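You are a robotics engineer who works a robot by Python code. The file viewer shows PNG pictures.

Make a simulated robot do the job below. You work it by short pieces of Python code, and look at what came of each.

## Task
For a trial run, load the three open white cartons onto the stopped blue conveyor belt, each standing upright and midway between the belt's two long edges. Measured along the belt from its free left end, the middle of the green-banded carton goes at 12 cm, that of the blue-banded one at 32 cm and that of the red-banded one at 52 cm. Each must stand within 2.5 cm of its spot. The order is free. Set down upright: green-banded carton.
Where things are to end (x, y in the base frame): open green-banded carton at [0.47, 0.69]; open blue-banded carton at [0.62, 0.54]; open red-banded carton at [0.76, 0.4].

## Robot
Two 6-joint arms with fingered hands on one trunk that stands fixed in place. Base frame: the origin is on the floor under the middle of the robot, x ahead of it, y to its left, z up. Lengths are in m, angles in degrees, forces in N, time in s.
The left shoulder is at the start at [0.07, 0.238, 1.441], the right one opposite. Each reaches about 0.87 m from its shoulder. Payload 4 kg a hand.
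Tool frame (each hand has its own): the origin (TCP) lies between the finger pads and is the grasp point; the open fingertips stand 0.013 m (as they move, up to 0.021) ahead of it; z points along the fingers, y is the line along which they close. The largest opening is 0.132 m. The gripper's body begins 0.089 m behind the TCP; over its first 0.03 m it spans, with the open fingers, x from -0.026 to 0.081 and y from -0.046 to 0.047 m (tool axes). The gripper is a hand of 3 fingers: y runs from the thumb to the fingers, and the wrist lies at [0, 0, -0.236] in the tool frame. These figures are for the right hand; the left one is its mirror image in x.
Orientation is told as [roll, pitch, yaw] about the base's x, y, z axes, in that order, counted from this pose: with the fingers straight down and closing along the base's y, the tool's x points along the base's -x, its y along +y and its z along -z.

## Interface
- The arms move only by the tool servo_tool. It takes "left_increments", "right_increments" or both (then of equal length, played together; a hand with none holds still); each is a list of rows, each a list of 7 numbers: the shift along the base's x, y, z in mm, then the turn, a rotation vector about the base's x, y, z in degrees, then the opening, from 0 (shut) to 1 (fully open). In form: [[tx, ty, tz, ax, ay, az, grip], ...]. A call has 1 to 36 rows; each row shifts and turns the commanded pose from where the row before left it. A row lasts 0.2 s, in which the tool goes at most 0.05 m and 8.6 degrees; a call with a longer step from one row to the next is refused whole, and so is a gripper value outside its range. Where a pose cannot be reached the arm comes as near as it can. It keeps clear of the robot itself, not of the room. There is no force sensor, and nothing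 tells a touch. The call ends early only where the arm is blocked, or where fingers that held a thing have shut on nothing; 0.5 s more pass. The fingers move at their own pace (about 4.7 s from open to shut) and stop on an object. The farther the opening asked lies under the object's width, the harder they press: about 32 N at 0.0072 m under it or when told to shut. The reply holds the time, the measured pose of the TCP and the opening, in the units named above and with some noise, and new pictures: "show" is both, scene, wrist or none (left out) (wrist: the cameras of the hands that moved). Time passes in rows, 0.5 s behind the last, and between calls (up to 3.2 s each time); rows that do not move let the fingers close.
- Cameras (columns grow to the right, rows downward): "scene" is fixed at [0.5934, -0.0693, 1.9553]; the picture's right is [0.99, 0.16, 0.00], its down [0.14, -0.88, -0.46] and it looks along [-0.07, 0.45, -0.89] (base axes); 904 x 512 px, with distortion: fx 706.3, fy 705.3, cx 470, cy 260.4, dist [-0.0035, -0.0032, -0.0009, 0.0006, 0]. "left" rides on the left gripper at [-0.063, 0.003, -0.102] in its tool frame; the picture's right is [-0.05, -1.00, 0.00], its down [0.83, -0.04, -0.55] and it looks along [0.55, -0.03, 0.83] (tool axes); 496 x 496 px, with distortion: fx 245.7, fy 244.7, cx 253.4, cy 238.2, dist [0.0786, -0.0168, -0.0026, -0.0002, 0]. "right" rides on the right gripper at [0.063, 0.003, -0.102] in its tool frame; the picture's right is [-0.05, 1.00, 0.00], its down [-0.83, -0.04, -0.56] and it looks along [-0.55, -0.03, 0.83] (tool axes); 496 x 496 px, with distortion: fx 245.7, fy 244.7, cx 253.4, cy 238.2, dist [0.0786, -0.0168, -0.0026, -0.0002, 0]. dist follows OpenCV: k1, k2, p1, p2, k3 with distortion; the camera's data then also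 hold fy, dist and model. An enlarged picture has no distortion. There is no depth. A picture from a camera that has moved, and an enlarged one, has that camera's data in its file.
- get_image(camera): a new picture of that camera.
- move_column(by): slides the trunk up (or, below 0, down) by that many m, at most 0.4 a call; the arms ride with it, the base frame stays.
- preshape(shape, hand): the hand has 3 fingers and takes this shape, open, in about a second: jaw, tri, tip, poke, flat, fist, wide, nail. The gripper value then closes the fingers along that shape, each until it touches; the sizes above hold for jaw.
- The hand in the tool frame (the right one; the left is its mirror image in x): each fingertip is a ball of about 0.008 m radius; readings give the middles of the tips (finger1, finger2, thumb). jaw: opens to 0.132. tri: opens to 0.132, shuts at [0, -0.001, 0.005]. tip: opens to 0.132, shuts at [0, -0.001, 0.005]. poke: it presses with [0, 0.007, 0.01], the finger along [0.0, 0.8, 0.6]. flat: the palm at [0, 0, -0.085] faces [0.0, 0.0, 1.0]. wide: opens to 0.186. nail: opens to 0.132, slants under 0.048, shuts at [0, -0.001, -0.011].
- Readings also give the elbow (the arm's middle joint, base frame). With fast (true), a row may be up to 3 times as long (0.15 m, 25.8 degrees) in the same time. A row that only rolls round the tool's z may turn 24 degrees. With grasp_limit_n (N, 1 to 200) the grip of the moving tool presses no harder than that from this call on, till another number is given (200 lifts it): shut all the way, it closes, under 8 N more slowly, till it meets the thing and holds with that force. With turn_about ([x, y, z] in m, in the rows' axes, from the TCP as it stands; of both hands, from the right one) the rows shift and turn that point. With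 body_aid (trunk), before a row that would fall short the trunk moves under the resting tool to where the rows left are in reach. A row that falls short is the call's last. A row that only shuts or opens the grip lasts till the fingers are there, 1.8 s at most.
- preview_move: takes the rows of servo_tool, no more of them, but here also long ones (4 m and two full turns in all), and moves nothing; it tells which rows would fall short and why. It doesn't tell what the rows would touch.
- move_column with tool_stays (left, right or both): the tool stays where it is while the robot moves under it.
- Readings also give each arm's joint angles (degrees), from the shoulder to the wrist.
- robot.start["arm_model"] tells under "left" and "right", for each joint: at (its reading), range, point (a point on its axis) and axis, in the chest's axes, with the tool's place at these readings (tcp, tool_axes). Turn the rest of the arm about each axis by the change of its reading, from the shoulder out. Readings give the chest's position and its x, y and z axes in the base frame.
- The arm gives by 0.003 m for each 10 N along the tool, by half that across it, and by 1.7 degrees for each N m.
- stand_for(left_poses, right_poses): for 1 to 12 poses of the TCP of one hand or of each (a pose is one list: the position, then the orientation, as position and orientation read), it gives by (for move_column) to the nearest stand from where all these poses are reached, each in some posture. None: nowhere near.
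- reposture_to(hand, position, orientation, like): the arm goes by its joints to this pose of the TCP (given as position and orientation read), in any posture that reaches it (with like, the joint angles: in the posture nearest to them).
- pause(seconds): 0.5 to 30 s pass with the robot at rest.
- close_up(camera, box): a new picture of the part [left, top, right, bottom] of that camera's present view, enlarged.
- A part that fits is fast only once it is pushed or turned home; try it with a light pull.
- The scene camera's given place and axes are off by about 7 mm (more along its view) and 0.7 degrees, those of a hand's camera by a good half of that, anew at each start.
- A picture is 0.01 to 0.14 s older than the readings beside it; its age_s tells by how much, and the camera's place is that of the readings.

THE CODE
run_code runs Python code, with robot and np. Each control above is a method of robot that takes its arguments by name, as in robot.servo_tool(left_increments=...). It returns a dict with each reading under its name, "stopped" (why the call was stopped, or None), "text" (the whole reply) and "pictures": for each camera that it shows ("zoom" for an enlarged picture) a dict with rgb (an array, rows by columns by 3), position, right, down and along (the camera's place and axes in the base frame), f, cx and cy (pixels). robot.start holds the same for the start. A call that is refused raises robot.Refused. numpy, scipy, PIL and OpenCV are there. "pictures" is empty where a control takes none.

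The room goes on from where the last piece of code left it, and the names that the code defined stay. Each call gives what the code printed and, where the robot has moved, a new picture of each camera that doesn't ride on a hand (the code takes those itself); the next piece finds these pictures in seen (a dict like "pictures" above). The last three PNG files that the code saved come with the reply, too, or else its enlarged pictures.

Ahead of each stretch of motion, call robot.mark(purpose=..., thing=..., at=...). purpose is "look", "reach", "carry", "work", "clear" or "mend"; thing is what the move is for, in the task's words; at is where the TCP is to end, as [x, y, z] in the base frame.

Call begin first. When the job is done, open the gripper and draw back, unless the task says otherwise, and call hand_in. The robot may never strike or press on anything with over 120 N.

Request:
begin()

```text
The code runs in /workdir/runs/start0.
time_s: 0.0
left_position: [0.4113, 0.467, 1.2102]
left_orientation: [-0.1, 0.1, 0.0]
left_width: 0.1319
left_shape: jaw
left_fingertips: [[-0.0115, 0.0743, 0.0056], [0.0118, 0.0741, 0.0045], [-0.0004, -0.0748, 0.0041]]
left_joint angles: [9.8, 77.3, 0.0, 111.5, -98.2, 103.7, -68.4]
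left_elbow: [0.1123, 0.5484, 1.3741]
right_position: [0.6573, -0.2378, 1.1612]
right_orientation: [-0.1, 0.0, 0.0]
right_width: 0.1318
right_shape: jaw
right_fingertips: [[0.013, 0.0742, 0.0051], [-0.0126, 0.0739, 0.0053], [0.0002, -0.0749, 0.0034]]
right_joint angles: [56.9, 0.0, 0.0, 58.3, 0.0, -115.2, -90.0]
right_elbow: [0.3559, -0.2399, 1.2932]
trunk travel left (down, up): [-0.886, 0.054]
chest position: [0.0039, 0.0027, 1.4407]
chest axes: [[1.0, 0.0, -0.0028], [0.0, 1.0, -0.0011], [0.0028, 0.0011, 1.0]]
at 0 s; pictures: scene
```

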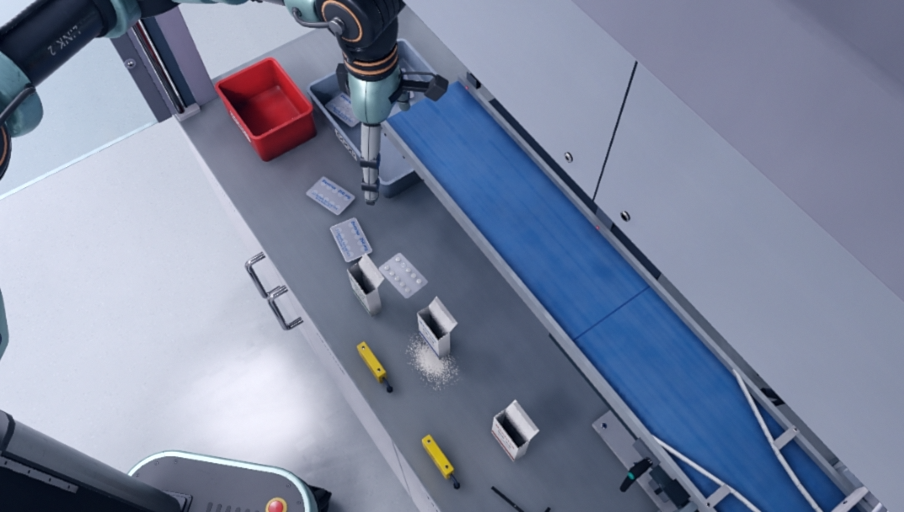

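```python
import json
print(robot.start.keys())
for k,v in robot.start.items():
    if k!='pictures': print(k, v)
p=robot.start['pictures']
for c in p: print(c,{k:v for k,v in p[c].items() if k!='rgb'})
from PIL import Image
z=robot.close_up(camera='scene', box=[320,230,480,370])
print(z['text'])
print({k:v for k,v in z['pictures']['zoom'].items() if k!='rgb'}, z['pictures']['zoom']['rgb'].shape)
z2=robot.close_up(camera='scene', box=[460,380,570,480])
l=robot.get_image(camera='left')
Image.fromarray(z['pictures']['zoom']['rgb']).save('z1.png')
Image.fromarray(z2['pictures']['zoom']['rgb']).save('z2.png')
Image.fromarray(l['pictures']['left']['rgb']).save('l.png')
```

```text
dict_keys(['stopped', 'text', 'time_s', 'left_position', 'left_orientation', 'left_width', 'left_shape', 'left_fingertips', 'left_joint angles', 'left_elbow', 'right_position', 'right_orientation', 'right_width', 'right_shape', 'right_fingertips', 'right_joint angles', 'right_elbow', 'trunk travel left (down, up)', 'chest position', 'chest axes', 'pictures', 'arm_model'])
stopped None
text time_s: 0.0
left_position: [0.4113, 0.467, 1.2102]
left_orientation: [-0.1, 0.1, 0.0]
left_width: 0.1319
left_shape: jaw
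left_fingertips: [[-0.0115, 0.0743, 0.0056], [0.0118, 0.0741, 0.0045], [-0.0004, -0.0748, 0.0041]]
left_joint angles: [9.8, 77.3, 0.0, 111.5, -98.2, 103.7, -68.4]
left_elbow: [0.1123, 0.5484, 1.3741]
right_position: [0.6573, -0.2378, 1.1612]
right_orientation: [-0.1, 0.0, 0.0]
right_width: 0.1318
right_shape: jaw
right_fingertips: [[0.013, 0.0742, 0.0051], [-0.0126, 0.0739, 0.0053], [0.0002, -0.0749, 0.0034]]
right_joint angles: [56.9, 0.0, 0.0, 58.3, 0.0, -115.2, -90.0]
right_elbow: [0.3559, -0.2399, 1.2932]
trunk travel left (down, up): [-0.886, 0.054]
chest position: [0.0039, 0.0027, 1.4407]
chest axes: [[1.0, 0.0, -0.0028], [0.0, 1.0, -0.0011], [0.0028, 0.0011, 1.0]]
time_s 0.0
left_position [0.4113, 0.467, 1.2102]
left_orientation [-0.1, 0.1, 0.0]
left_width 0.1319
left_shape jaw
left_fingertips [[-0.0115, 0.0743, 0.0056], [0.0118, 0.0741, 0.0045], [-0.0004, -0.0748, 0.0041]]
left_joint angles [9.8, 77.3, 0.0, 111.5, -98.2, 103.7, -68.4]
left_elbow [0.1123, 0.5484, 1.3741]
right_position [0.6573, -0.2378, 1.1612]
right_orientation [-0.1, 0.0, 0.0]
right_width 0.1318
right_shape jaw
right_fingertips [[0.013, 0.0742, 0.0051], [-0.0126, 0.0739, 0.0053], [0.0002, -0.0749, 0.0034]]
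right_joint angles [56.9, 0.0, 0.0, 58.3, 0.0, -115.2, -90.0]
right_elbow [0.3559, -0.2399, 1.2932]
trunk travel left (down, up) [-0.886, 0.054]
chest position [0.0039, 0.0027, 1.4407]
chest axes [[1.0, 0.0, -0.0028], [0.0, 1.0, -0.0011], [0.0028, 0.0011, 1.0]]
arm_model {'left': {'at': [9.84, 77.34, 0.0, 111.46, -98.22, 103.71, -68.44], 'range': [[-66.0, 170.0], [-23.0, 147.0], [0.0, 0.0], [2.0, 144.0], [-164.0, 164.0], [-115.0, 115.0], [-172.0, 172.0]], 'point': [[0.0659, 0.1663, 0.0008], [0.0659, 0.2361, 0.0009], [0.0696, 0.3299, -0.0198], [0.1076, 0.5489, -0.0627], [0.2105, 0.54, -0.0426], [0.4042, 0.4634, 0.009], [0.4044, 0.4634, -0.046]], 'axis': [[0.0, -1.0, -0.0011], [0.9848, -0.0002, 0.1737], [0.0, 0.0, 0.0], [0.1695, -0.2181, -0.9611], [-0.9026, 0.3573, -0.2403], [0.3674, 0.93, 0.0026], [-0.0041, -0.0012, 1.0]], 'slides': [False, False, False, False, False, False, False], 'tcp': [0.4051, 0.4637, -0.2274], 'tool_axes': [[-1.0, 0.0, -0.0041], [0.0, 1.0, 0.0012], [0.0041, 0.0012, -1.0]]}, 'right': {'at': [56.92, 0.02, 0.0, 58.34, 0.01, -115.15, -90.0], 'range': [[-66.0, 170.0], [-23.0, 147.0], [0.0, 0.0], [2.0, 144.0], [-164.0, 164.0], [-115.0, 115.0], [-172.0, 172.0]], 'point': [[0.0659, -0.1694, 0.0004], [0.0659, -0.2392, 0.0004], [0.1466, -0.2392, -0.0519], [0.3513, -0.2392, -0.1487], [0.4553, -0.2392, -0.1324], [0.649, -0.2394, -0.0404], [0.6493, -0.2393, -0.0954]], 'axis': [[0.0, -1.0, -0.0011], [-0.5435, 0.0009, -0.8394], [0.0, 0.0, 0.0], [-0.0003, -1.0, -0.0009], [0.9032, -0.0006, 0.4292], [-0.0002, -1.0, -0.0011], [0.0046, 0.0011, -1.0]], 'slides': [False, False, False, False, False, False, False], 'tcp': [0.6501, -0.2391, -0.2767], 'tool_axes': [[-1.0, 0.0002, -0.0046], [0.0002, 1.0, 0.0011], [0.0046, 0.0011, -1.0]]}}
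scene {'position': array([ 0.5934, -0.0693,  1.9553]), 'right': array([0.9874, 0.1585, 0.    ]), 'down': array([ 0.1409, -0.878 , -0.4574]), 'along': array([-0.0725,  0.4517, -0.8892]), 'f': 706.3, 'cx': 470.0, 'cy': 260.4, 'fy': 705.3, 'dist': array([-0.0035, -0.0032, -0.0009,  0.0006,  0.    ]), 'model': 'radial', 'age_s': 0.055}
right {'position': array([ 0.5937, -0.232 ,  1.2631]), 'right': array([ 5.290e-02,  9.986e-01, -8.000e-04]), 'down': array([ 0.8309, -0.0435,  0.5547]), 'along': array([ 0.5539, -0.03  , -0.832 ]), 'f': 245.7, 'cx': 253.4, 'cy': 238.2, 'fy': 244.7, 'dist': array([ 0.0786, -0.0168, -0.0026, -0.0002,  0.    ]), 'model': 'radial', 'age_s': 0.049}
left {'position': array([0.4751, 0.4688, 1.3109]), 'right': array([ 0.0517, -0.9987,  0.0012]), 'down': array([-0.8295, -0.0423,  0.5569]), 'along': array([-0.5562, -0.0299, -0.8305]), 'f': 245.7, 'cx': 253.4, 'cy': 238.2, 'fy': 244.7, 'dist': array([ 0.0786, -0.0168, -0.0026, -0.0002,  0.    ]), 'model': 'radial', 'age_s': 0.023}
3.65 times; it has an f, cx and cy of its own
{'position': array([ 0.5934, -0.0693,  1.9553]), 'right': array([0.9874, 0.1585, 0.    ]), 'down': array([ 0.1409, -0.878 , -0.4574]), 'along': array([-0.0725,  0.4517, -0.8892]), 'f': 2581.0, 'cx': 707.9, 'cy': 111.1, 'age_s': 0.055} (513, 904, 3)
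at 0 s; pictures: z1.png, z2.png, l.png
```

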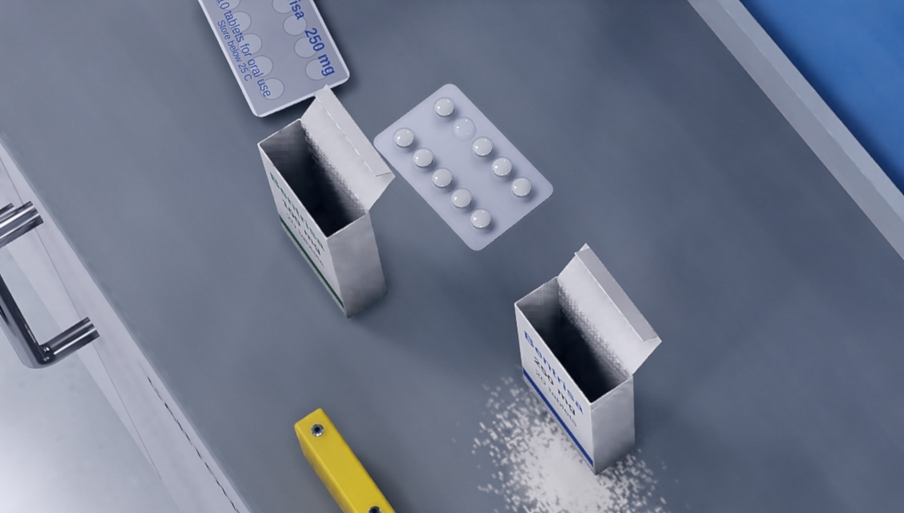

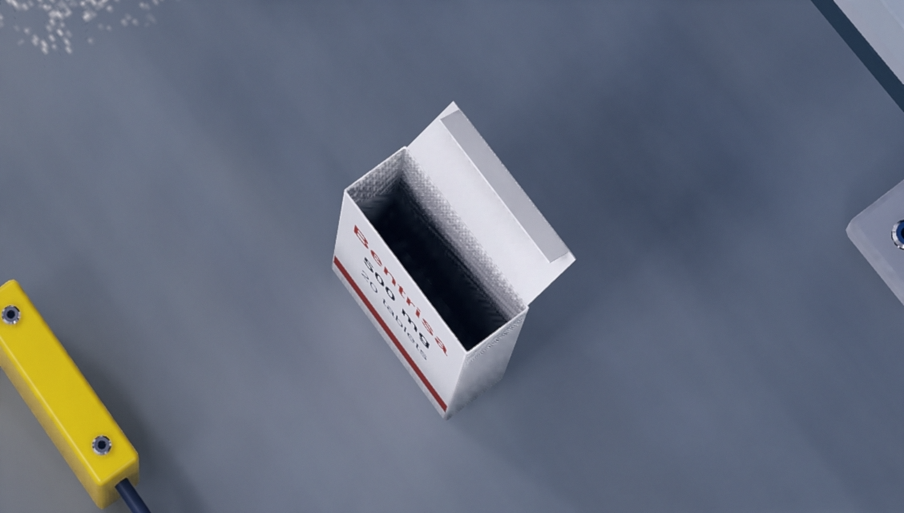

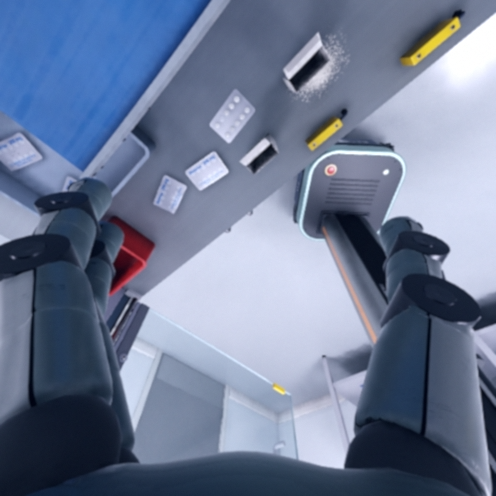

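```python
import cv2
def cam(res,name):
    return res['pictures'][name]
def save(c,fn,scale=1):
    im=Image.fromarray(c['rgb'])
    if scale!=1: im=im.resize((int(im.width*scale),int(im.height*scale)),Image.LANCZOS)
    im.save(fn)
def ray(c,u,v):
    fy=c.get('fy',c['f'])
    if 'dist' in c:
        K=np.array([[c['f'],0,c['cx']],[0,fy,c['cy']],[0,0,1]])
        x,y=cv2.undistortPoints(np.array([[[u,v]]],float),K,np.array(c['dist'],float))[0,0]
    else:
        x,y=(u-c['cx'])/c['f'],(v-c['cy'])/fy
    d=np.array(c['right'])*x+np.array(c['down'])*y+np.array(c['along'])
    return np.array(c['position'],float),d/np.linalg.norm(d)
def proj(c,P):
    P=np.atleast_2d(np.array(P,float))-np.array(c['position'])
    Q=np.stack([P@np.array(c['right']),P@np.array(c['down']),P@np.array(c['along'])],1)
    K=np.array([[c['f'],0,c['cx']],[0,c.get('fy',c['f']),c['cy']],[0,0,1]])
    d=np.array(c['dist'],float) if 'dist' in c else np.zeros(5)
    return cv2.projectPoints(Q,np.zeros(3),np.zeros(3),K,d)[0][:,0]
def onz(c,u,v,z):
    o,d=ray(c,u,v); return o+d*(z-o[2])/d[2]
def tri(*obs):
    A=np.zeros((3,3));b=np.zeros(3);R=[]
    for c,u,v in obs:
        o,d=ray(c,u,v);M=np.eye(3)-np.outer(d,d);A+=M;b+=M@o;R.append((o,M))
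    P=np.linalg.solve(A,b)
    return P,[float(np.linalg.norm(M@(P-o))) for o,M in R]
Z1=cam(z,'zoom');Z2=cam(z2,'zoom');L0=cam(l,'left');S0=robot.start['pictures']['scene']
r=robot.get_image(camera='right');R0=cam(r,'right');save(R0,'r.png',2)
LZ=cam(robot.close_up(camera='left',box=[190,10,370,190]),'zoom');save(LZ,'lz.png')
LZ2=cam(robot.close_up(camera='left',box=[0,0,250,250]),'zoom');save(LZ2,'lz2.png')
print(LZ['rgb'].shape)
```

```text
(496, 496, 3)
at 0 s; pictures: r.png, lz.png, lz2.png
```

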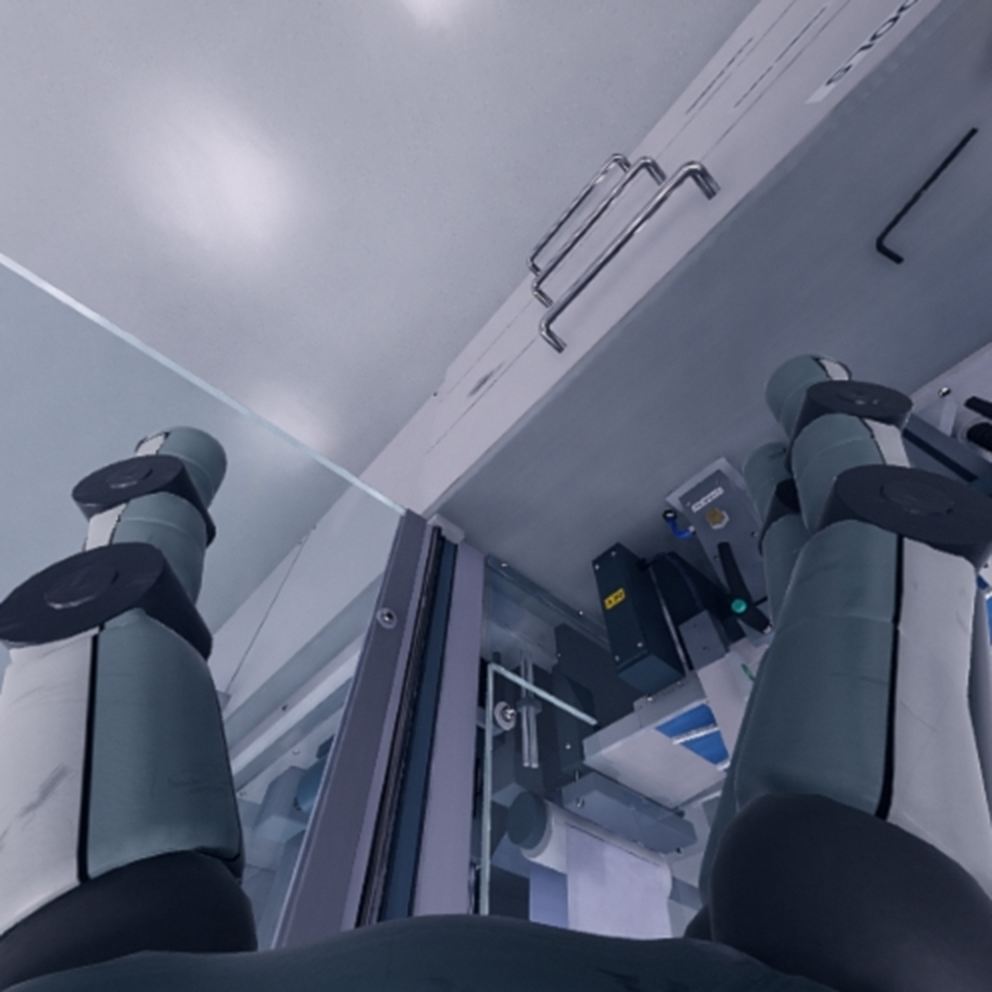

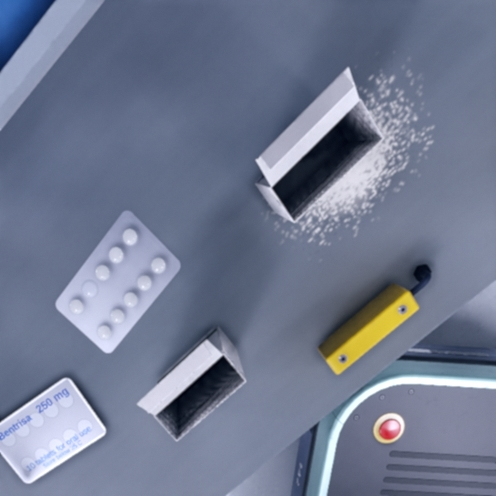

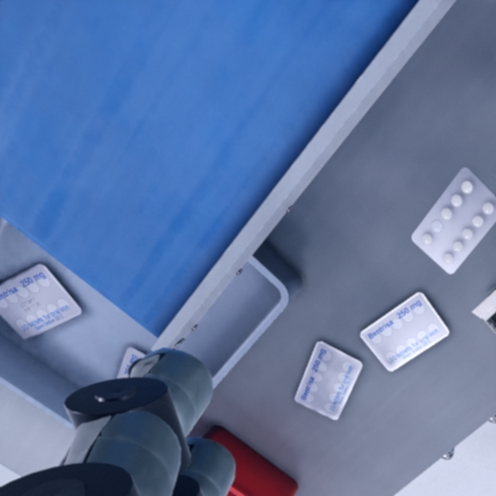

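```python
np.set_printoptions(precision=4,suppress=True)
pairs={'p1':((445,106),(76,306)),'p5':((521,187),(129,237)),'q1':((404,137),(105,331)),'q5':((481,218),(158,265)),'scr':((318,430),(343,358)),
'gFL':((259,144),(177,440)),'gFR':((327,238),(245,380)),'gBL':((301,119),(155,414)),'gflapL':((327,86),(138,404)),'gflapR':((394,176),(217,328)),
'bFL':((515,304),(294,222)),'bFR':((591,403),(383,138)),'bBL':((557,277),(271,187)),'bflapL':((585,243),(256,160)),'bflapR':((661,341),(348,67))}
for k,(a,b) in pairs.items():
    print(k,*tri((Z1,*a),(LZ,*b)))
ZG=cam(robot.close_up(camera='scene',box=[325,242,410,327]),'zoom');save(ZG,'zg.png')
ZB=cam(robot.close_up(camera='scene',box=[395,285,480,370]),'zoom');save(ZB,'zb.png')
ZE=cam(robot.close_up(camera='scene',box=[360,50,660,330]),'zoom');save(ZE,'ze.png')
```

```text
p1 [0.3608 0.5426 0.7118] [0.009878332873393254, 0.009878332873393297]
p5 [0.4123 0.499  0.7202] [0.010315815127714994, 0.010315815127714876]
q1 [0.3431 0.5197 0.7127] [0.00992117837531633, 0.009921178375316336]
q5 [0.3949 0.4769 0.721 ] [0.009976144734784576, 0.009976144734784573]
scr [0.3444 0.3329 0.762 ] [0.008513326211856735, 0.008513326211856725]
gFL [0.2895 0.4591 0.8052] [0.00743418173224432, 0.007434181732244386]
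gFR [0.3371 0.4124 0.812 ] [0.008425476853232952, 0.008425476853232982]
gBL [0.3076 0.4762 0.805 ] [0.008136120494517141, 0.008136120494517106]
gflapL [0.32   0.4882 0.8222] [0.007659814524208459, 0.007659814524208391]
gflapR [0.3727 0.4366 0.8435] [0.012403562751507585, 0.012403562751507571]
bFL [0.4358 0.3917 0.8205] [0.009235280727769045, 0.009235280727769059]
bFR [0.4809 0.3468 0.8264] [0.009223659396118576, 0.009223659396118621]
bBL [0.4533 0.4082 0.8228] [0.00941500256610044, 0.009415002566100478]
bflapL [0.4659 0.4202 0.8413] [0.009863648703703789, 0.009863648703703914]
bflapR [0.5097 0.3761 0.845 ] [0.00971333945920763, 0.009713339459207859]
at 0 s; pictures: zg.png, zb.png, ze.png
```

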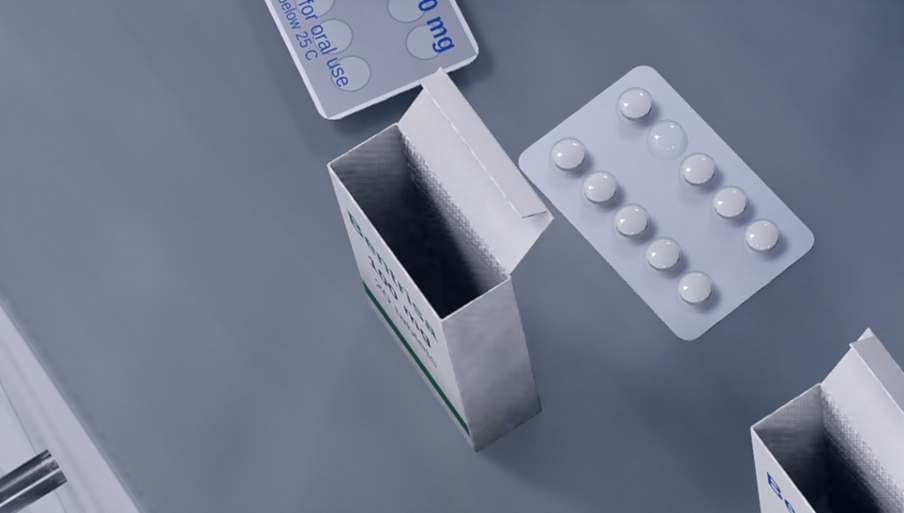

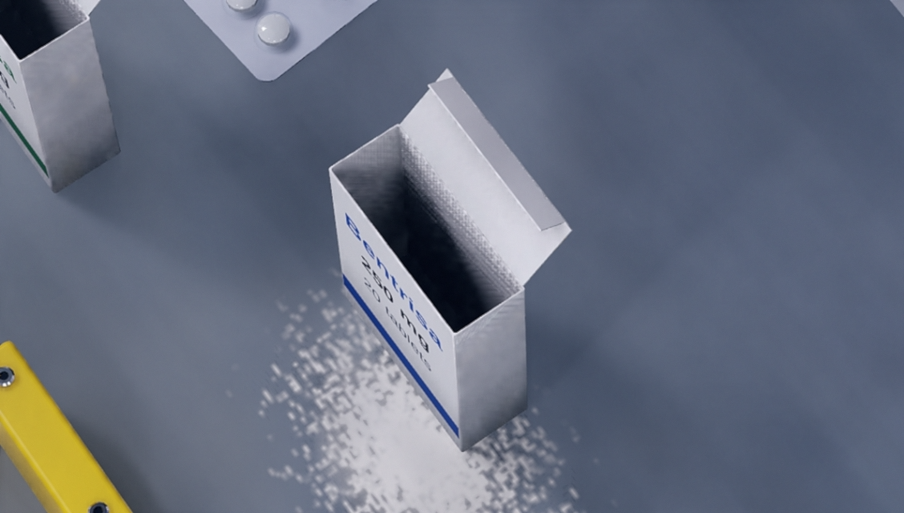

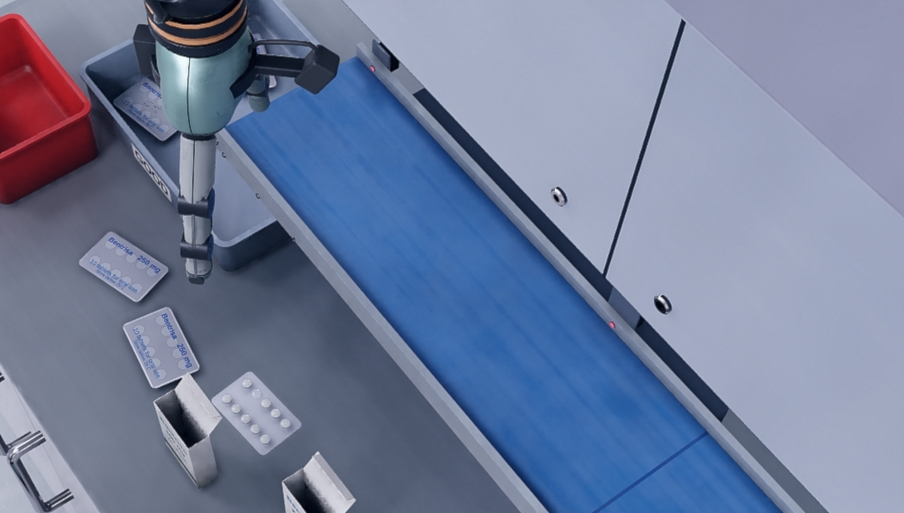

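```python
from scipy.spatial.transform import Rotation as Rot
from PIL import ImageDraw
R0m=np.diag([-1.,1,-1])
def Rtool(o): return Rot.from_euler('xyz',o,degrees=True).as_matrix()@R0m
st=robot.start
Rl=Rtool(st['left_orientation']);Pl=np.array(st['left_position'])
tips=np.array(st['left_fingertips'])@Rl.T+Pl
print(tips)
def mark(c,P,fn,scale=1,rad=None):
    im=Image.fromarray(c['rgb']).resize((int(c['rgb'].shape[1]*scale),int(c['rgb'].shape[0]*scale)),Image.LANCZOS);d=ImageDraw.Draw(im)
    P=np.atleast_2d(P)
    for q,Pw in zip(proj(c,P),P):
        u,v=(q+0.5)*scale-0.5
        d.line([u-4,v,u+4,v],fill='red');d.line([u,v-4,u,v+4],fill='red')
        if rad:
            o=np.array(c['position']);w=Pw-o;w/=np.linalg.norm(w);a=np.cross(w,[0.3,0.5,0.1]);a/=np.linalg.norm(a);b=np.cross(w,a)
            pts=(proj(c,[Pw+rad*(a*np.cos(t)+b*np.sin(t)) for t in np.linspace(0,2*np.pi,40)])+0.5)*scale-0.5
            d.line([tuple(x) for x in pts],fill='yellow')
    im.save(fn)
ZT=cam(robot.close_up(camera='scene',box=[330,150,415,235]),'zoom');mark(ZT,tips,'a.png',1,0.008)
ZT2=cam(robot.close_up(camera='scene',box=[360,50,445,135]),'zoom');mark(ZT2,tips,'b.png',1,0.008)
mark(L0,tips,'c.png',2,0.008)
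```

```text
[[0.4228 0.5413 1.2045]
 [0.3995 0.5411 1.2056]
 [0.4117 0.3922 1.2062]]
at 0 s; pictures: a.png, b.png, c.png
```

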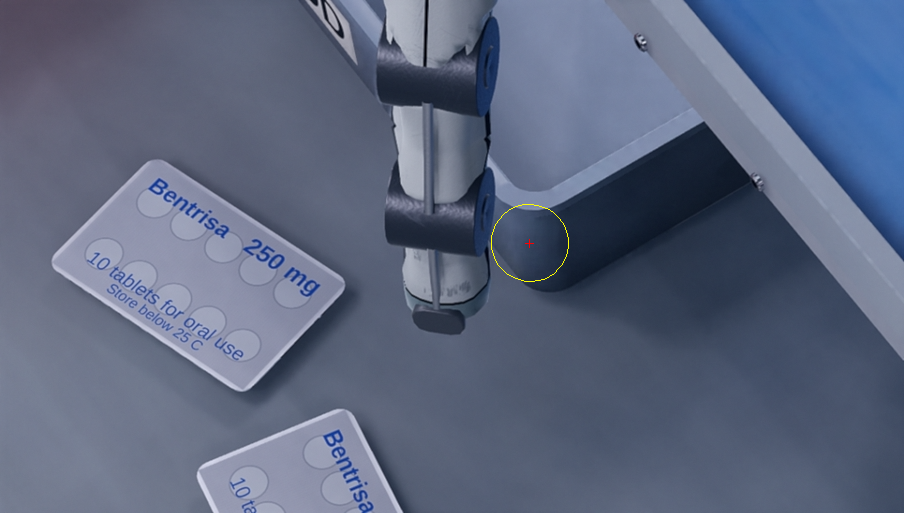

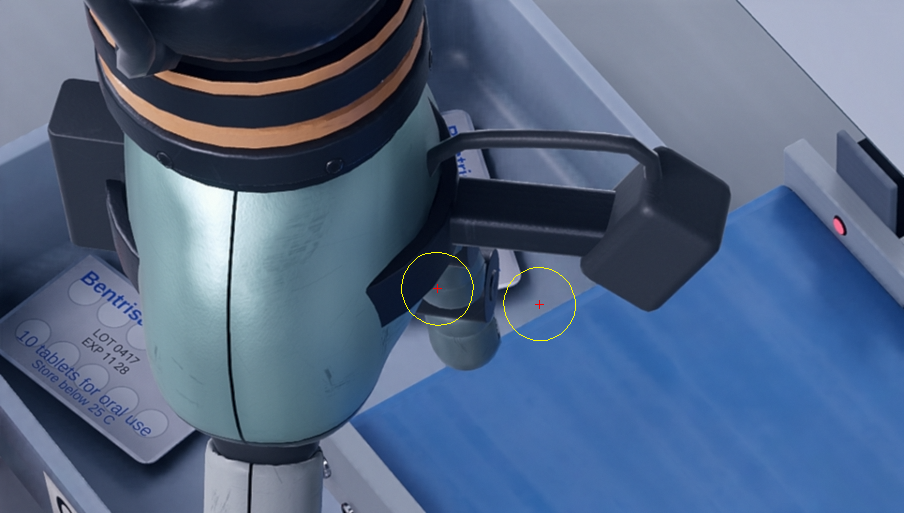

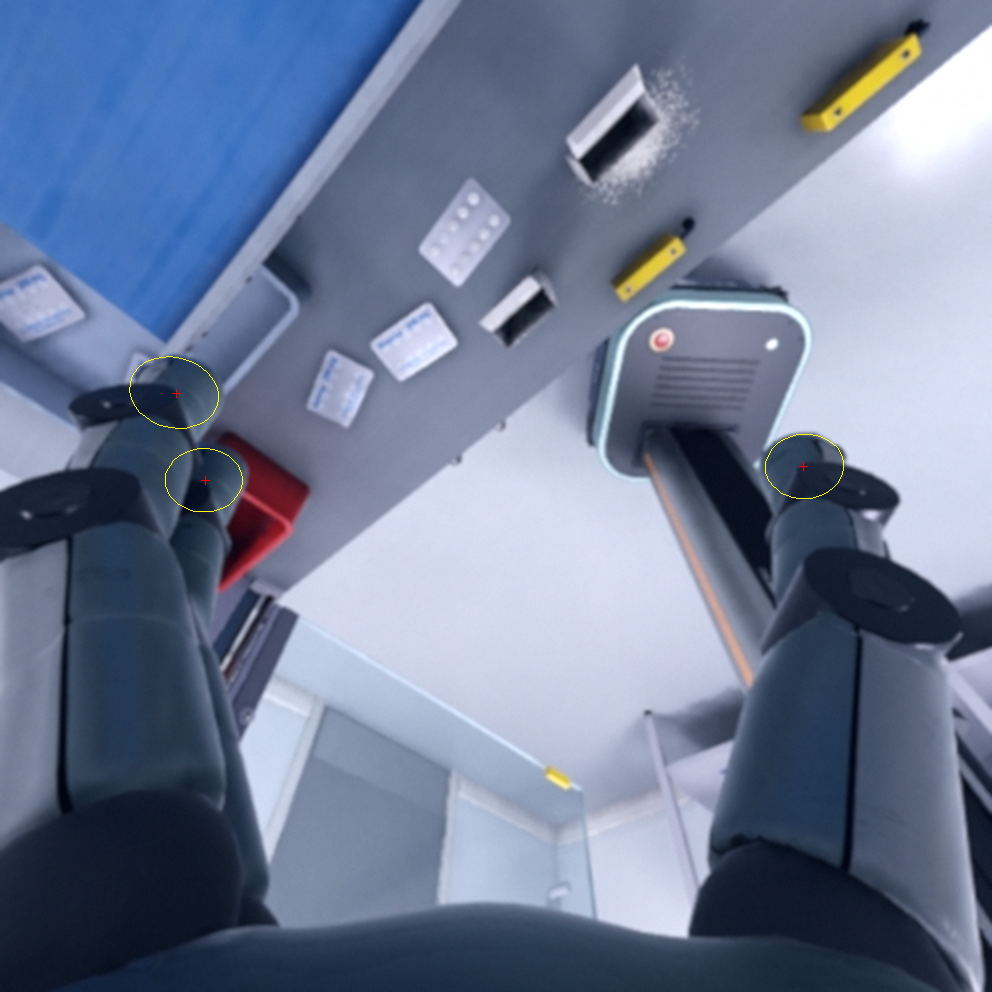

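```python
LG=cam(robot.close_up(camera='left',box=[200,80,300,180]),'zoom');save(LG,'a.png',2)
LB=cam(robot.close_up(camera='left',box=[265,20,350,105]),'zoom');save(LB,'b.png',2)
LY=cam(robot.close_up(camera='left',box=[300,0,480,180]),'zoom');save(LY,'c.png',2)
```

```text
at 0 s; pictures: a.png, b.png, c.png
```

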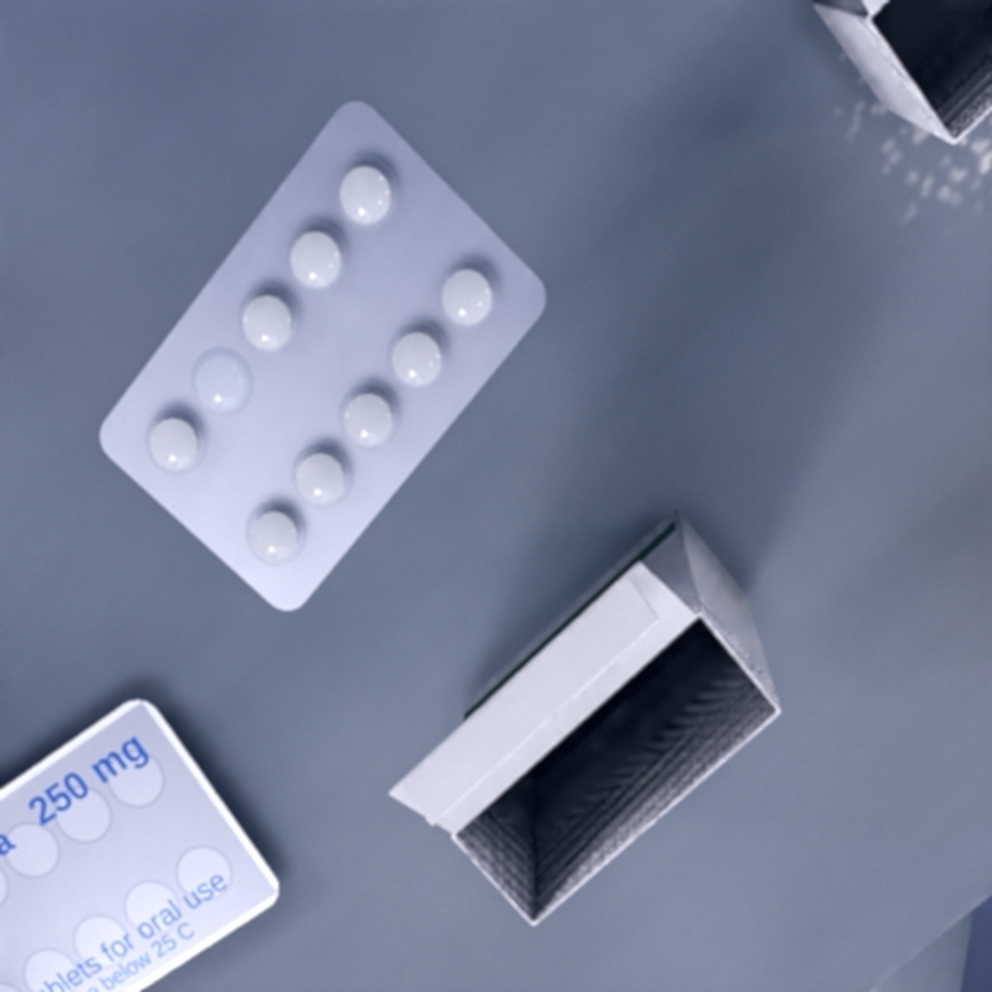

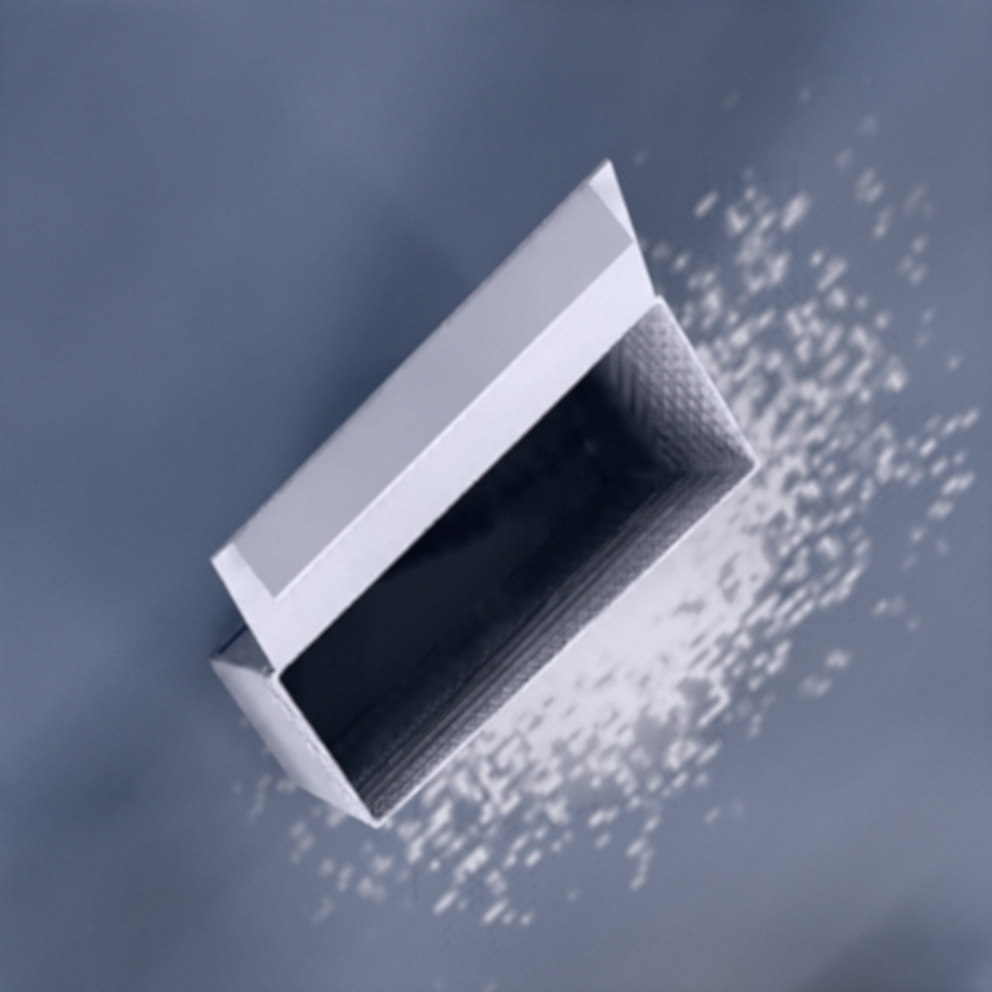

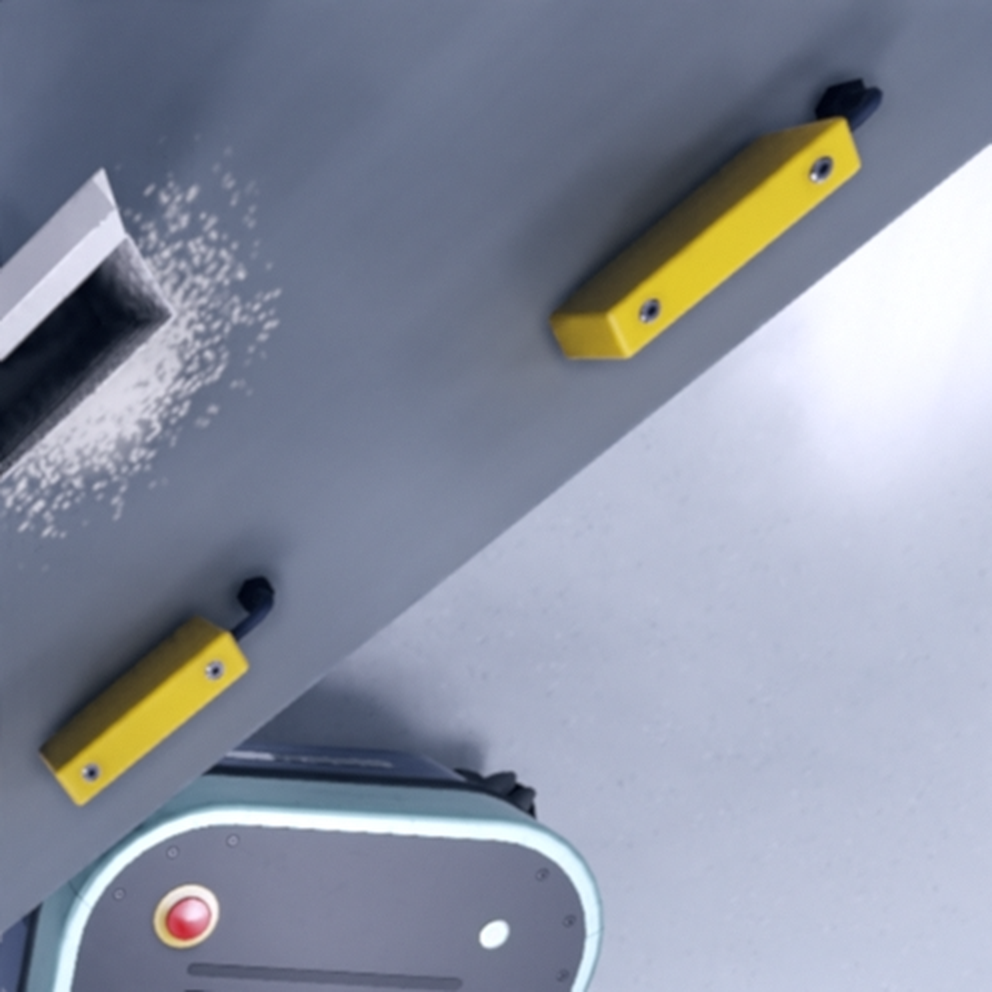

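```python
ZY=cam(robot.close_up(camera='scene',box=[330,330,530,512]),'zoom');save(ZY,'a.png')
ZC=cam(robot.close_up(camera='scene',box=[290,100,460,260]),'zoom');save(ZC,'b.png')
LC=cam(robot.close_up(camera='left',box=[60,60,240,240]),'zoom');save(LC,'c.png',2)
```

```text
at 0 s; pictures: a.png, b.png, c.png
```

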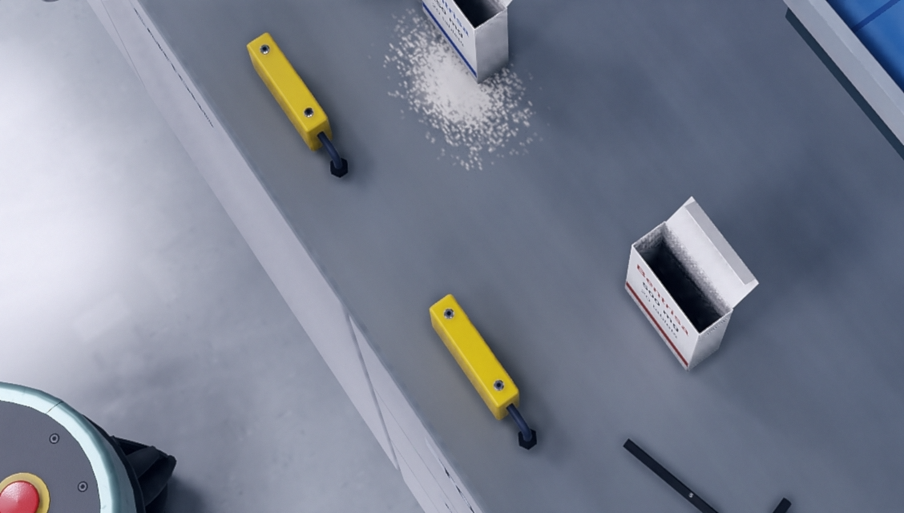

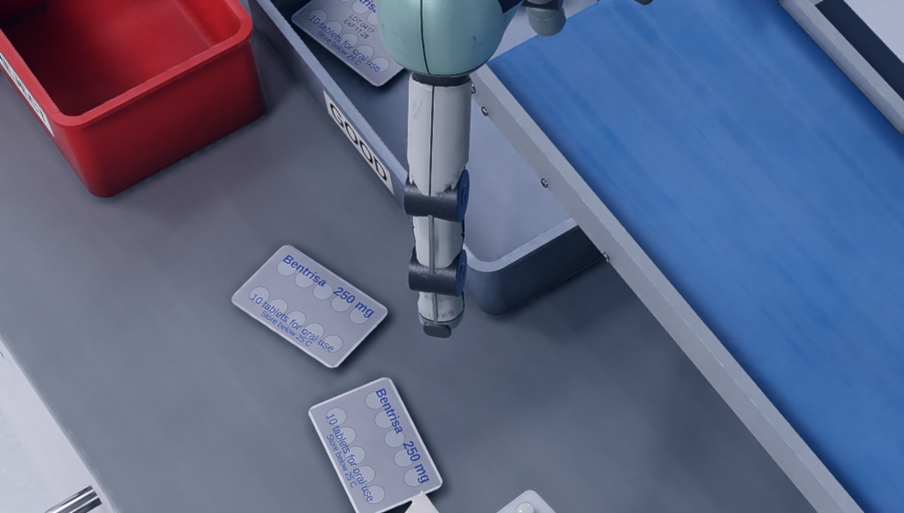

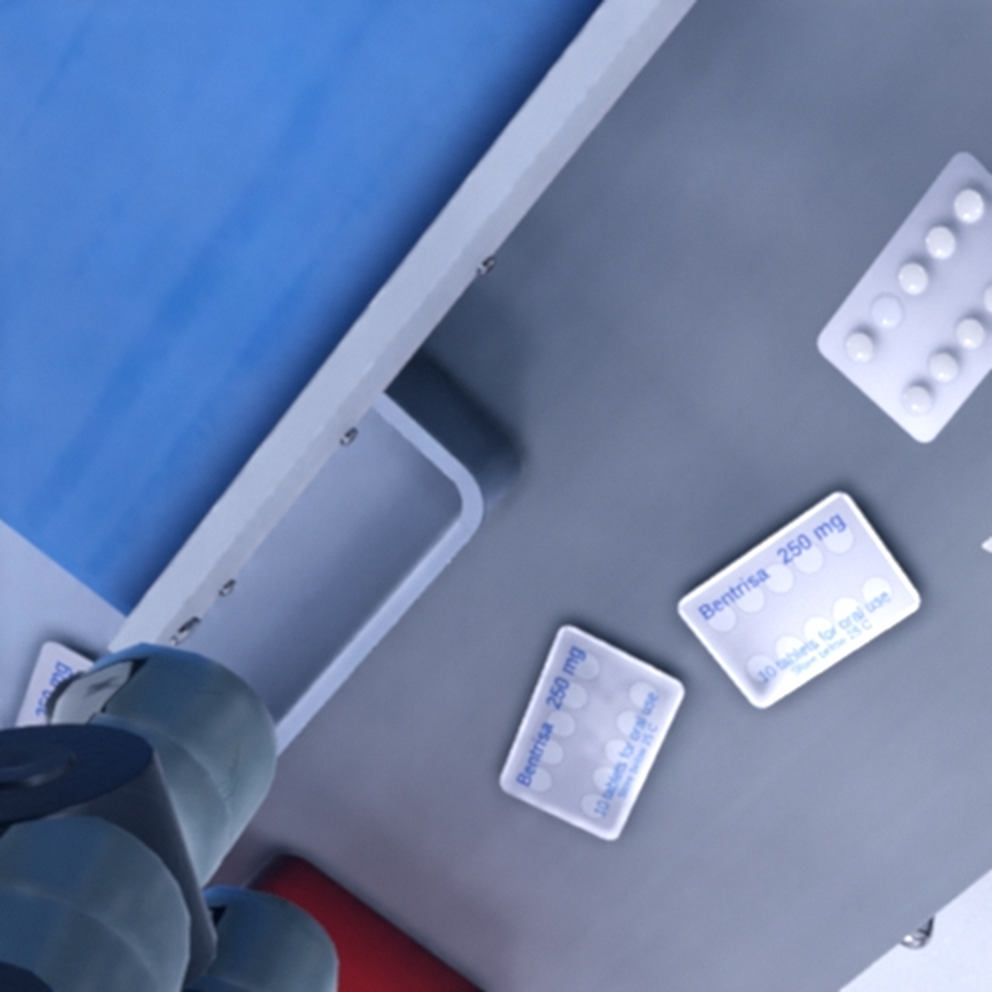

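```python
from scipy.optimize import least_squares
def corr(c,x):
    B=np.stack([c['right'],c['down'],c['along']],1).astype(float)
    U,_,Vt=np.linalg.svd(B);B=U@Vt
    B2=B@Rot.from_rotvec(x[:3]).as_matrix()
    d=dict(c);d['right'],d['down'],d['along']=B2.T;d['position']=np.array(c['position'])+B@x[3:6]
    return d
OBS=[] # name, kind, cam, u, v, sigma(px)
def add(name,kind,c,u,v,s=1,sig=None):
    if s!=1: u=(u+0.5)/s-0.5;v=(v+0.5)/s-0.5
    OBS.append((name,kind,c,u,v,sig if sig else max(1.0,c['f']*(0.0005 if kind=='scene' else 0.0012))))
for n,a,b in [('p1',(635,103),(174,443)),('p5',(762,235),(365,194)),('q1',(568,154),(273,536)),('q5',(695,288),(467,296)),
 ('gFL',(328,165),(534,924)),('gFR',(443,319),(779,711)),('gBL',(399,123),(452,836)),('gBR',(511,275),(702,611)),('gfL',(441,68),(388,794)),('gfR',(553,217),(640,560)),('gBRb',(542,410),(678,513))]:
    add(n,'scene',ZG,*a);add(n,'left',LG,*b,s=2)
for n,a,b in [('bFL',(330,168),(375,827)),('bFR',(455,334),(759,465)),('bBL',(399,124),(276,675)),('bBR',(524,288),(661,297)),('bfL',(447,69),(211,559)),('bfR',(571,230),(609,158))]:
    add(n,'scene',ZB,*a);add(n,'left',LB,*b,s=2)
for n,a,b in [('y1',(265,49),(91,773)),('y2',(308.5,112),(214,670)),('y3',(449,313.5),(650,311)),('y4',(499,385),(821,169)),('s1',(54,438),(173,852)),('s2',(83,486),(233,841))]:
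    add(n,'scene',ZY,*a);add(n,'left',LY,*b,s=2)
for n,a,b in [('r1',(606,258),(486,265)),('r2',(545,183),(348,436)),('r3',(485,111),(227,588))]:
    add(n,'scene',ZC,*a);add(n,'left',LC,*b,s=2)
KNOWN=[('scene',ZT,tips[2],(447,285),8),('scene',ZT2,tips[0],(464,335),6)]
LEVEL=[(['p1','p5','q1','q5'],0.0007),(['gFL','gFR','gBL','gBR'],0.0005),(['bFL','bFR','bBL','bBR'],0.0005),(['y1','y2','y3','y4'],0.0005),(['s1','s2'],0.001)]
VERT=[('gBR','gBRb')]
kinds=['scene','left','right']
def solve(verbose=True):
    names=sorted({o[0] for o in OBS})
    P0=[]
    for n in names:
        ob=[(o[2],o[3],o[4]) for o in OBS if o[0]==n]
        P0.append(tri(*ob)[0] if len({tuple(np.round(o[0]['position'],2)) for o in ob})>1 else onz(*ob[0],0.8))
    x0=np.r_[np.zeros(18),np.ravel(P0)]
    def f(x):
        X={k:x[6*i:6*i+6] for i,k in enumerate(kinds)};P=dict(zip(names,x[18:].reshape(-1,3)))
        r=[]
        for n,k,c,u,v,s in OBS: r+=list((proj(corr(c,X[k]),P[n])[0]-[u,v])/s)
        for k,c,Pw,uv,s in KNOWN: r+=list((proj(corr(c,X[k]),Pw)[0]-uv)/s)
        for g,s in LEVEL:
            zz=np.array([P[n][2] for n in g]);r+=list((zz-zz.mean())/s)
        for a,b in VERT: r+=list((P[a]-P[b])[:2]/0.0007)
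        r+=list(X['scene'][:3]/np.radians(0.6))+list(X['scene'][3:]/[0.006,0.006,0.01])
        for k in ['left','right']: r+=list(X[k][:3]/np.radians(0.35))+list(X[k][3:]/0.003)
        return np.array(r)
    s=least_squares(f,x0,x_scale=0.01)
    X={k:s.x[6*i:6*i+6] for i,k in enumerate(kinds)};P=dict(zip(names,s.x[18:].reshape(-1,3)))
    sd=np.sqrt(np.diag(np.linalg.pinv(s.jac.T@s.jac)))
    if verbose:
        print('cost',2*s.cost,len(s.fun)-len(s.x))
        for k in kinds: print(k,np.degrees(X[k][:3]),X[k][3:])
        for i,n in enumerate(names): print(n,P[n],sd[18+3*i:21+3*i])
        for i,o in enumerate(OBS):
            if np.abs(s.fun[2*i:2*i+2]).max()>2: print('res',o[0],o[1],s.fun[2*i:2*i+2])
        print('known',s.fun[2*len(OBS):2*len(OBS)+2*len(KNOWN)])
    return X,P
X,P=solve()
```

```text
cost 263.4297916086702 50
scene [ 0.0535  1.5528 -0.5828] [-0.0083 -0.009   0.0058]
left [-0.559  -0.1551 -0.4249] [ 0.0003 -0.0103 -0.0051]
right [-0.  0. -0.] [ 0. -0. -0.]
bBL [0.4698 0.4152 0.8379] [0.002  0.0025 0.0064]
bBR [0.5133 0.3717 0.8379] [0.0021 0.0025 0.0064]
bFL [0.4528 0.3989 0.8378] [0.002  0.0025 0.0064]
bFR [0.4966 0.3552 0.8379] [0.0021 0.0025 0.0064]
bfL [0.4823 0.427  0.855 ] [0.0019 0.0025 0.0063]
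bfR [0.5249 0.3843 0.8558] [0.0021 0.0025 0.0062]
gBL [0.3316 0.4776 0.8363] [0.0024 0.0028 0.0066]
gBR [0.3754 0.4337 0.8365] [0.0022 0.0026 0.0066]
gBRb [0.375  0.4335 0.7414] [0.0024 0.0027 0.008 ]
gFL [0.3146 0.4606 0.8362] [0.0026 0.0027 0.0066]
gFR [0.3587 0.4173 0.8364] [0.0023 0.0026 0.0066]
gfL [0.3433 0.4898 0.8509] [0.0023 0.0028 0.0067]
gfR [0.3871 0.4465 0.8537] [0.0021 0.0026 0.0065]
p1 [0.3824 0.5419 0.7429] [0.0024 0.0034 0.0082]
p5 [0.4313 0.5024 0.743 ] [0.0022 0.0031 0.0082]
q1 [0.3651 0.5207 0.7429] [0.0025 0.0032 0.0082]
q5 [0.414  0.4809 0.743 ] [0.0023 0.003  0.0082]
r1 [0.4271 0.6123 0.9205] [0.0019 0.004  0.0068]
r2 [0.3821 0.6599 0.9134] [0.0024 0.0051 0.0079]
r3 [0.3368 0.7065 0.9093] [0.003  0.0059 0.0083]
s1 [0.1902 0.1558 0.308 ] [0.0056 0.0051 0.0158]
s2 [0.2174 0.1232 0.3094] [0.0055 0.0053 0.0158]
y1 [0.3647 0.3415 0.7816] [0.0025 0.0027 0.0073]
y2 [0.4004 0.3059 0.7815] [0.0025 0.0028 0.0072]
y3 [0.5076 0.1989 0.7815] [0.0027 0.0033 0.0072]
y4 [0.5433 0.1633 0.7814] [0.0029 0.0036 0.0073]
res gBRb scene [-2.2451 -0.9252]
res gBRb left [ 0.1951 -2.5645]
res s1 scene [5.7445 1.0614]
res s1 left [ 0.2438 10.3   ]
res s2 left [-1.7753 -2.1136]
res r1 scene [3.1772 0.7318]
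res r1 left [-0.1636  2.393 ]
known [ 0.8007 -0.5013  0.7189  0.3951]
at 0 s; pictures: none, as the robot has not moved
```

```python
OBS[:]=[o for o in OBS if o[0] not in('s1','s2')]
LEVEL.pop()
X,P=solve()
def C(c,k): return corr(c,X[k])
zt=P['bFL'][2]
for n,uv in dict(FL=(345,190),FR=(467,353),BR=(528,307),BL=(405,147)).items(): print(n,onz(C(Z2,'scene'),*uv,zt))
zb=P['gBRb'][2]
print(onz(C(Z2,'scene'),446,419,zb),onz(C(Z2,'scene'),332,266,zb))
print(onz(C(ZB,'scene'),463,451,zb),onz(C(ZB,'scene'),527,407,zb),onz(C(ZG,'scene'),476,451,zb))
ZE2=cam(robot.close_up(camera='scene',box=[375,60,490,145]),'zoom');save(ZE2,'a.png')
LE=cam(robot.close_up(camera='left',box=[0,90,110,200]),'zoom');save(LE,'b.png',2)
ZS=cam(robot.close_up(camera='scene',box=[530,250,700,370]),'zoom');save(ZS,'c.png')
```

```text
cost 10.370650771608 46
scene [0.3494 0.8272 0.1081] [ 0.0026 -0.0026  0.006 ]
left [ 0.0642 -0.0129 -0.1243] [-0.0008 -0.0001 -0.0008]
right [ 0.  0. -0.] [0. 0. 0.]
bBL [0.4642 0.4139 0.8404] [0.002  0.0025 0.0064]
bBR [0.5075 0.3701 0.8404] [0.0022 0.0025 0.0064]
bFL [0.4472 0.3977 0.8403] [0.0021 0.0025 0.0065]
bFR [0.4908 0.3537 0.8404] [0.0022 0.0025 0.0064]
bfL [0.4766 0.4257 0.8569] [0.002  0.0025 0.0064]
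bfR [0.5192 0.3826 0.8574] [0.0021 0.0025 0.0063]
gBL [0.3272 0.4767 0.8411] [0.0025 0.0028 0.0067]
gBR [0.3705 0.4327 0.8413] [0.0023 0.0026 0.0066]
gBRb [0.3701 0.4323 0.7467] [0.0024 0.0027 0.0081]
gFL [0.3103 0.4599 0.8411] [0.0026 0.0027 0.0067]
gFR [0.3539 0.4166 0.8412] [0.0024 0.0025 0.0066]
gfL [0.3391 0.4886 0.8565] [0.0024 0.0028 0.0067]
gfR [0.3822 0.4455 0.858 ] [0.0022 0.0026 0.0065]
p1 [0.3781 0.5399 0.7491] [0.0025 0.0034 0.0083]
p5 [0.4265 0.5003 0.7491] [0.0023 0.0031 0.0083]
q1 [0.3607 0.5189 0.7491] [0.0026 0.0032 0.0083]
q5 [0.4092 0.4791 0.7491] [0.0023 0.003  0.0082]
r1 [0.4228 0.6093 0.9266] [0.0019 0.004  0.0067]
r2 [0.3808 0.6515 0.9287] [0.0024 0.0051 0.0079]
r3 [0.3386 0.6934 0.9302] [0.0031 0.0061 0.0086]
y1 [0.3592 0.3409 0.7862] [0.0026 0.0027 0.0073]
y2 [0.3947 0.3051 0.7862] [0.0025 0.0028 0.0073]
y3 [0.5012 0.1974 0.7862] [0.0027 0.0034 0.0073]
y4 [0.5368 0.1616 0.7862] [0.0029 0.0036 0.0073]
known [ 0.4933 -0.6806 -0.2044  0.309 ]
FL [0.6013 0.2391 0.8403]
FR [0.6448 0.1951 0.8403]
BR [0.6617 0.2118 0.8403]
BL [0.6181 0.2555 0.8403]
[0.6448 0.1946 0.7467] [0.601  0.2386 0.7467]
[0.4908 0.3527 0.7467] [0.5074 0.3693 0.7467] [0.3531 0.4155 0.7467]
at 0 s; pictures: a.png, b.png, c.png
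```

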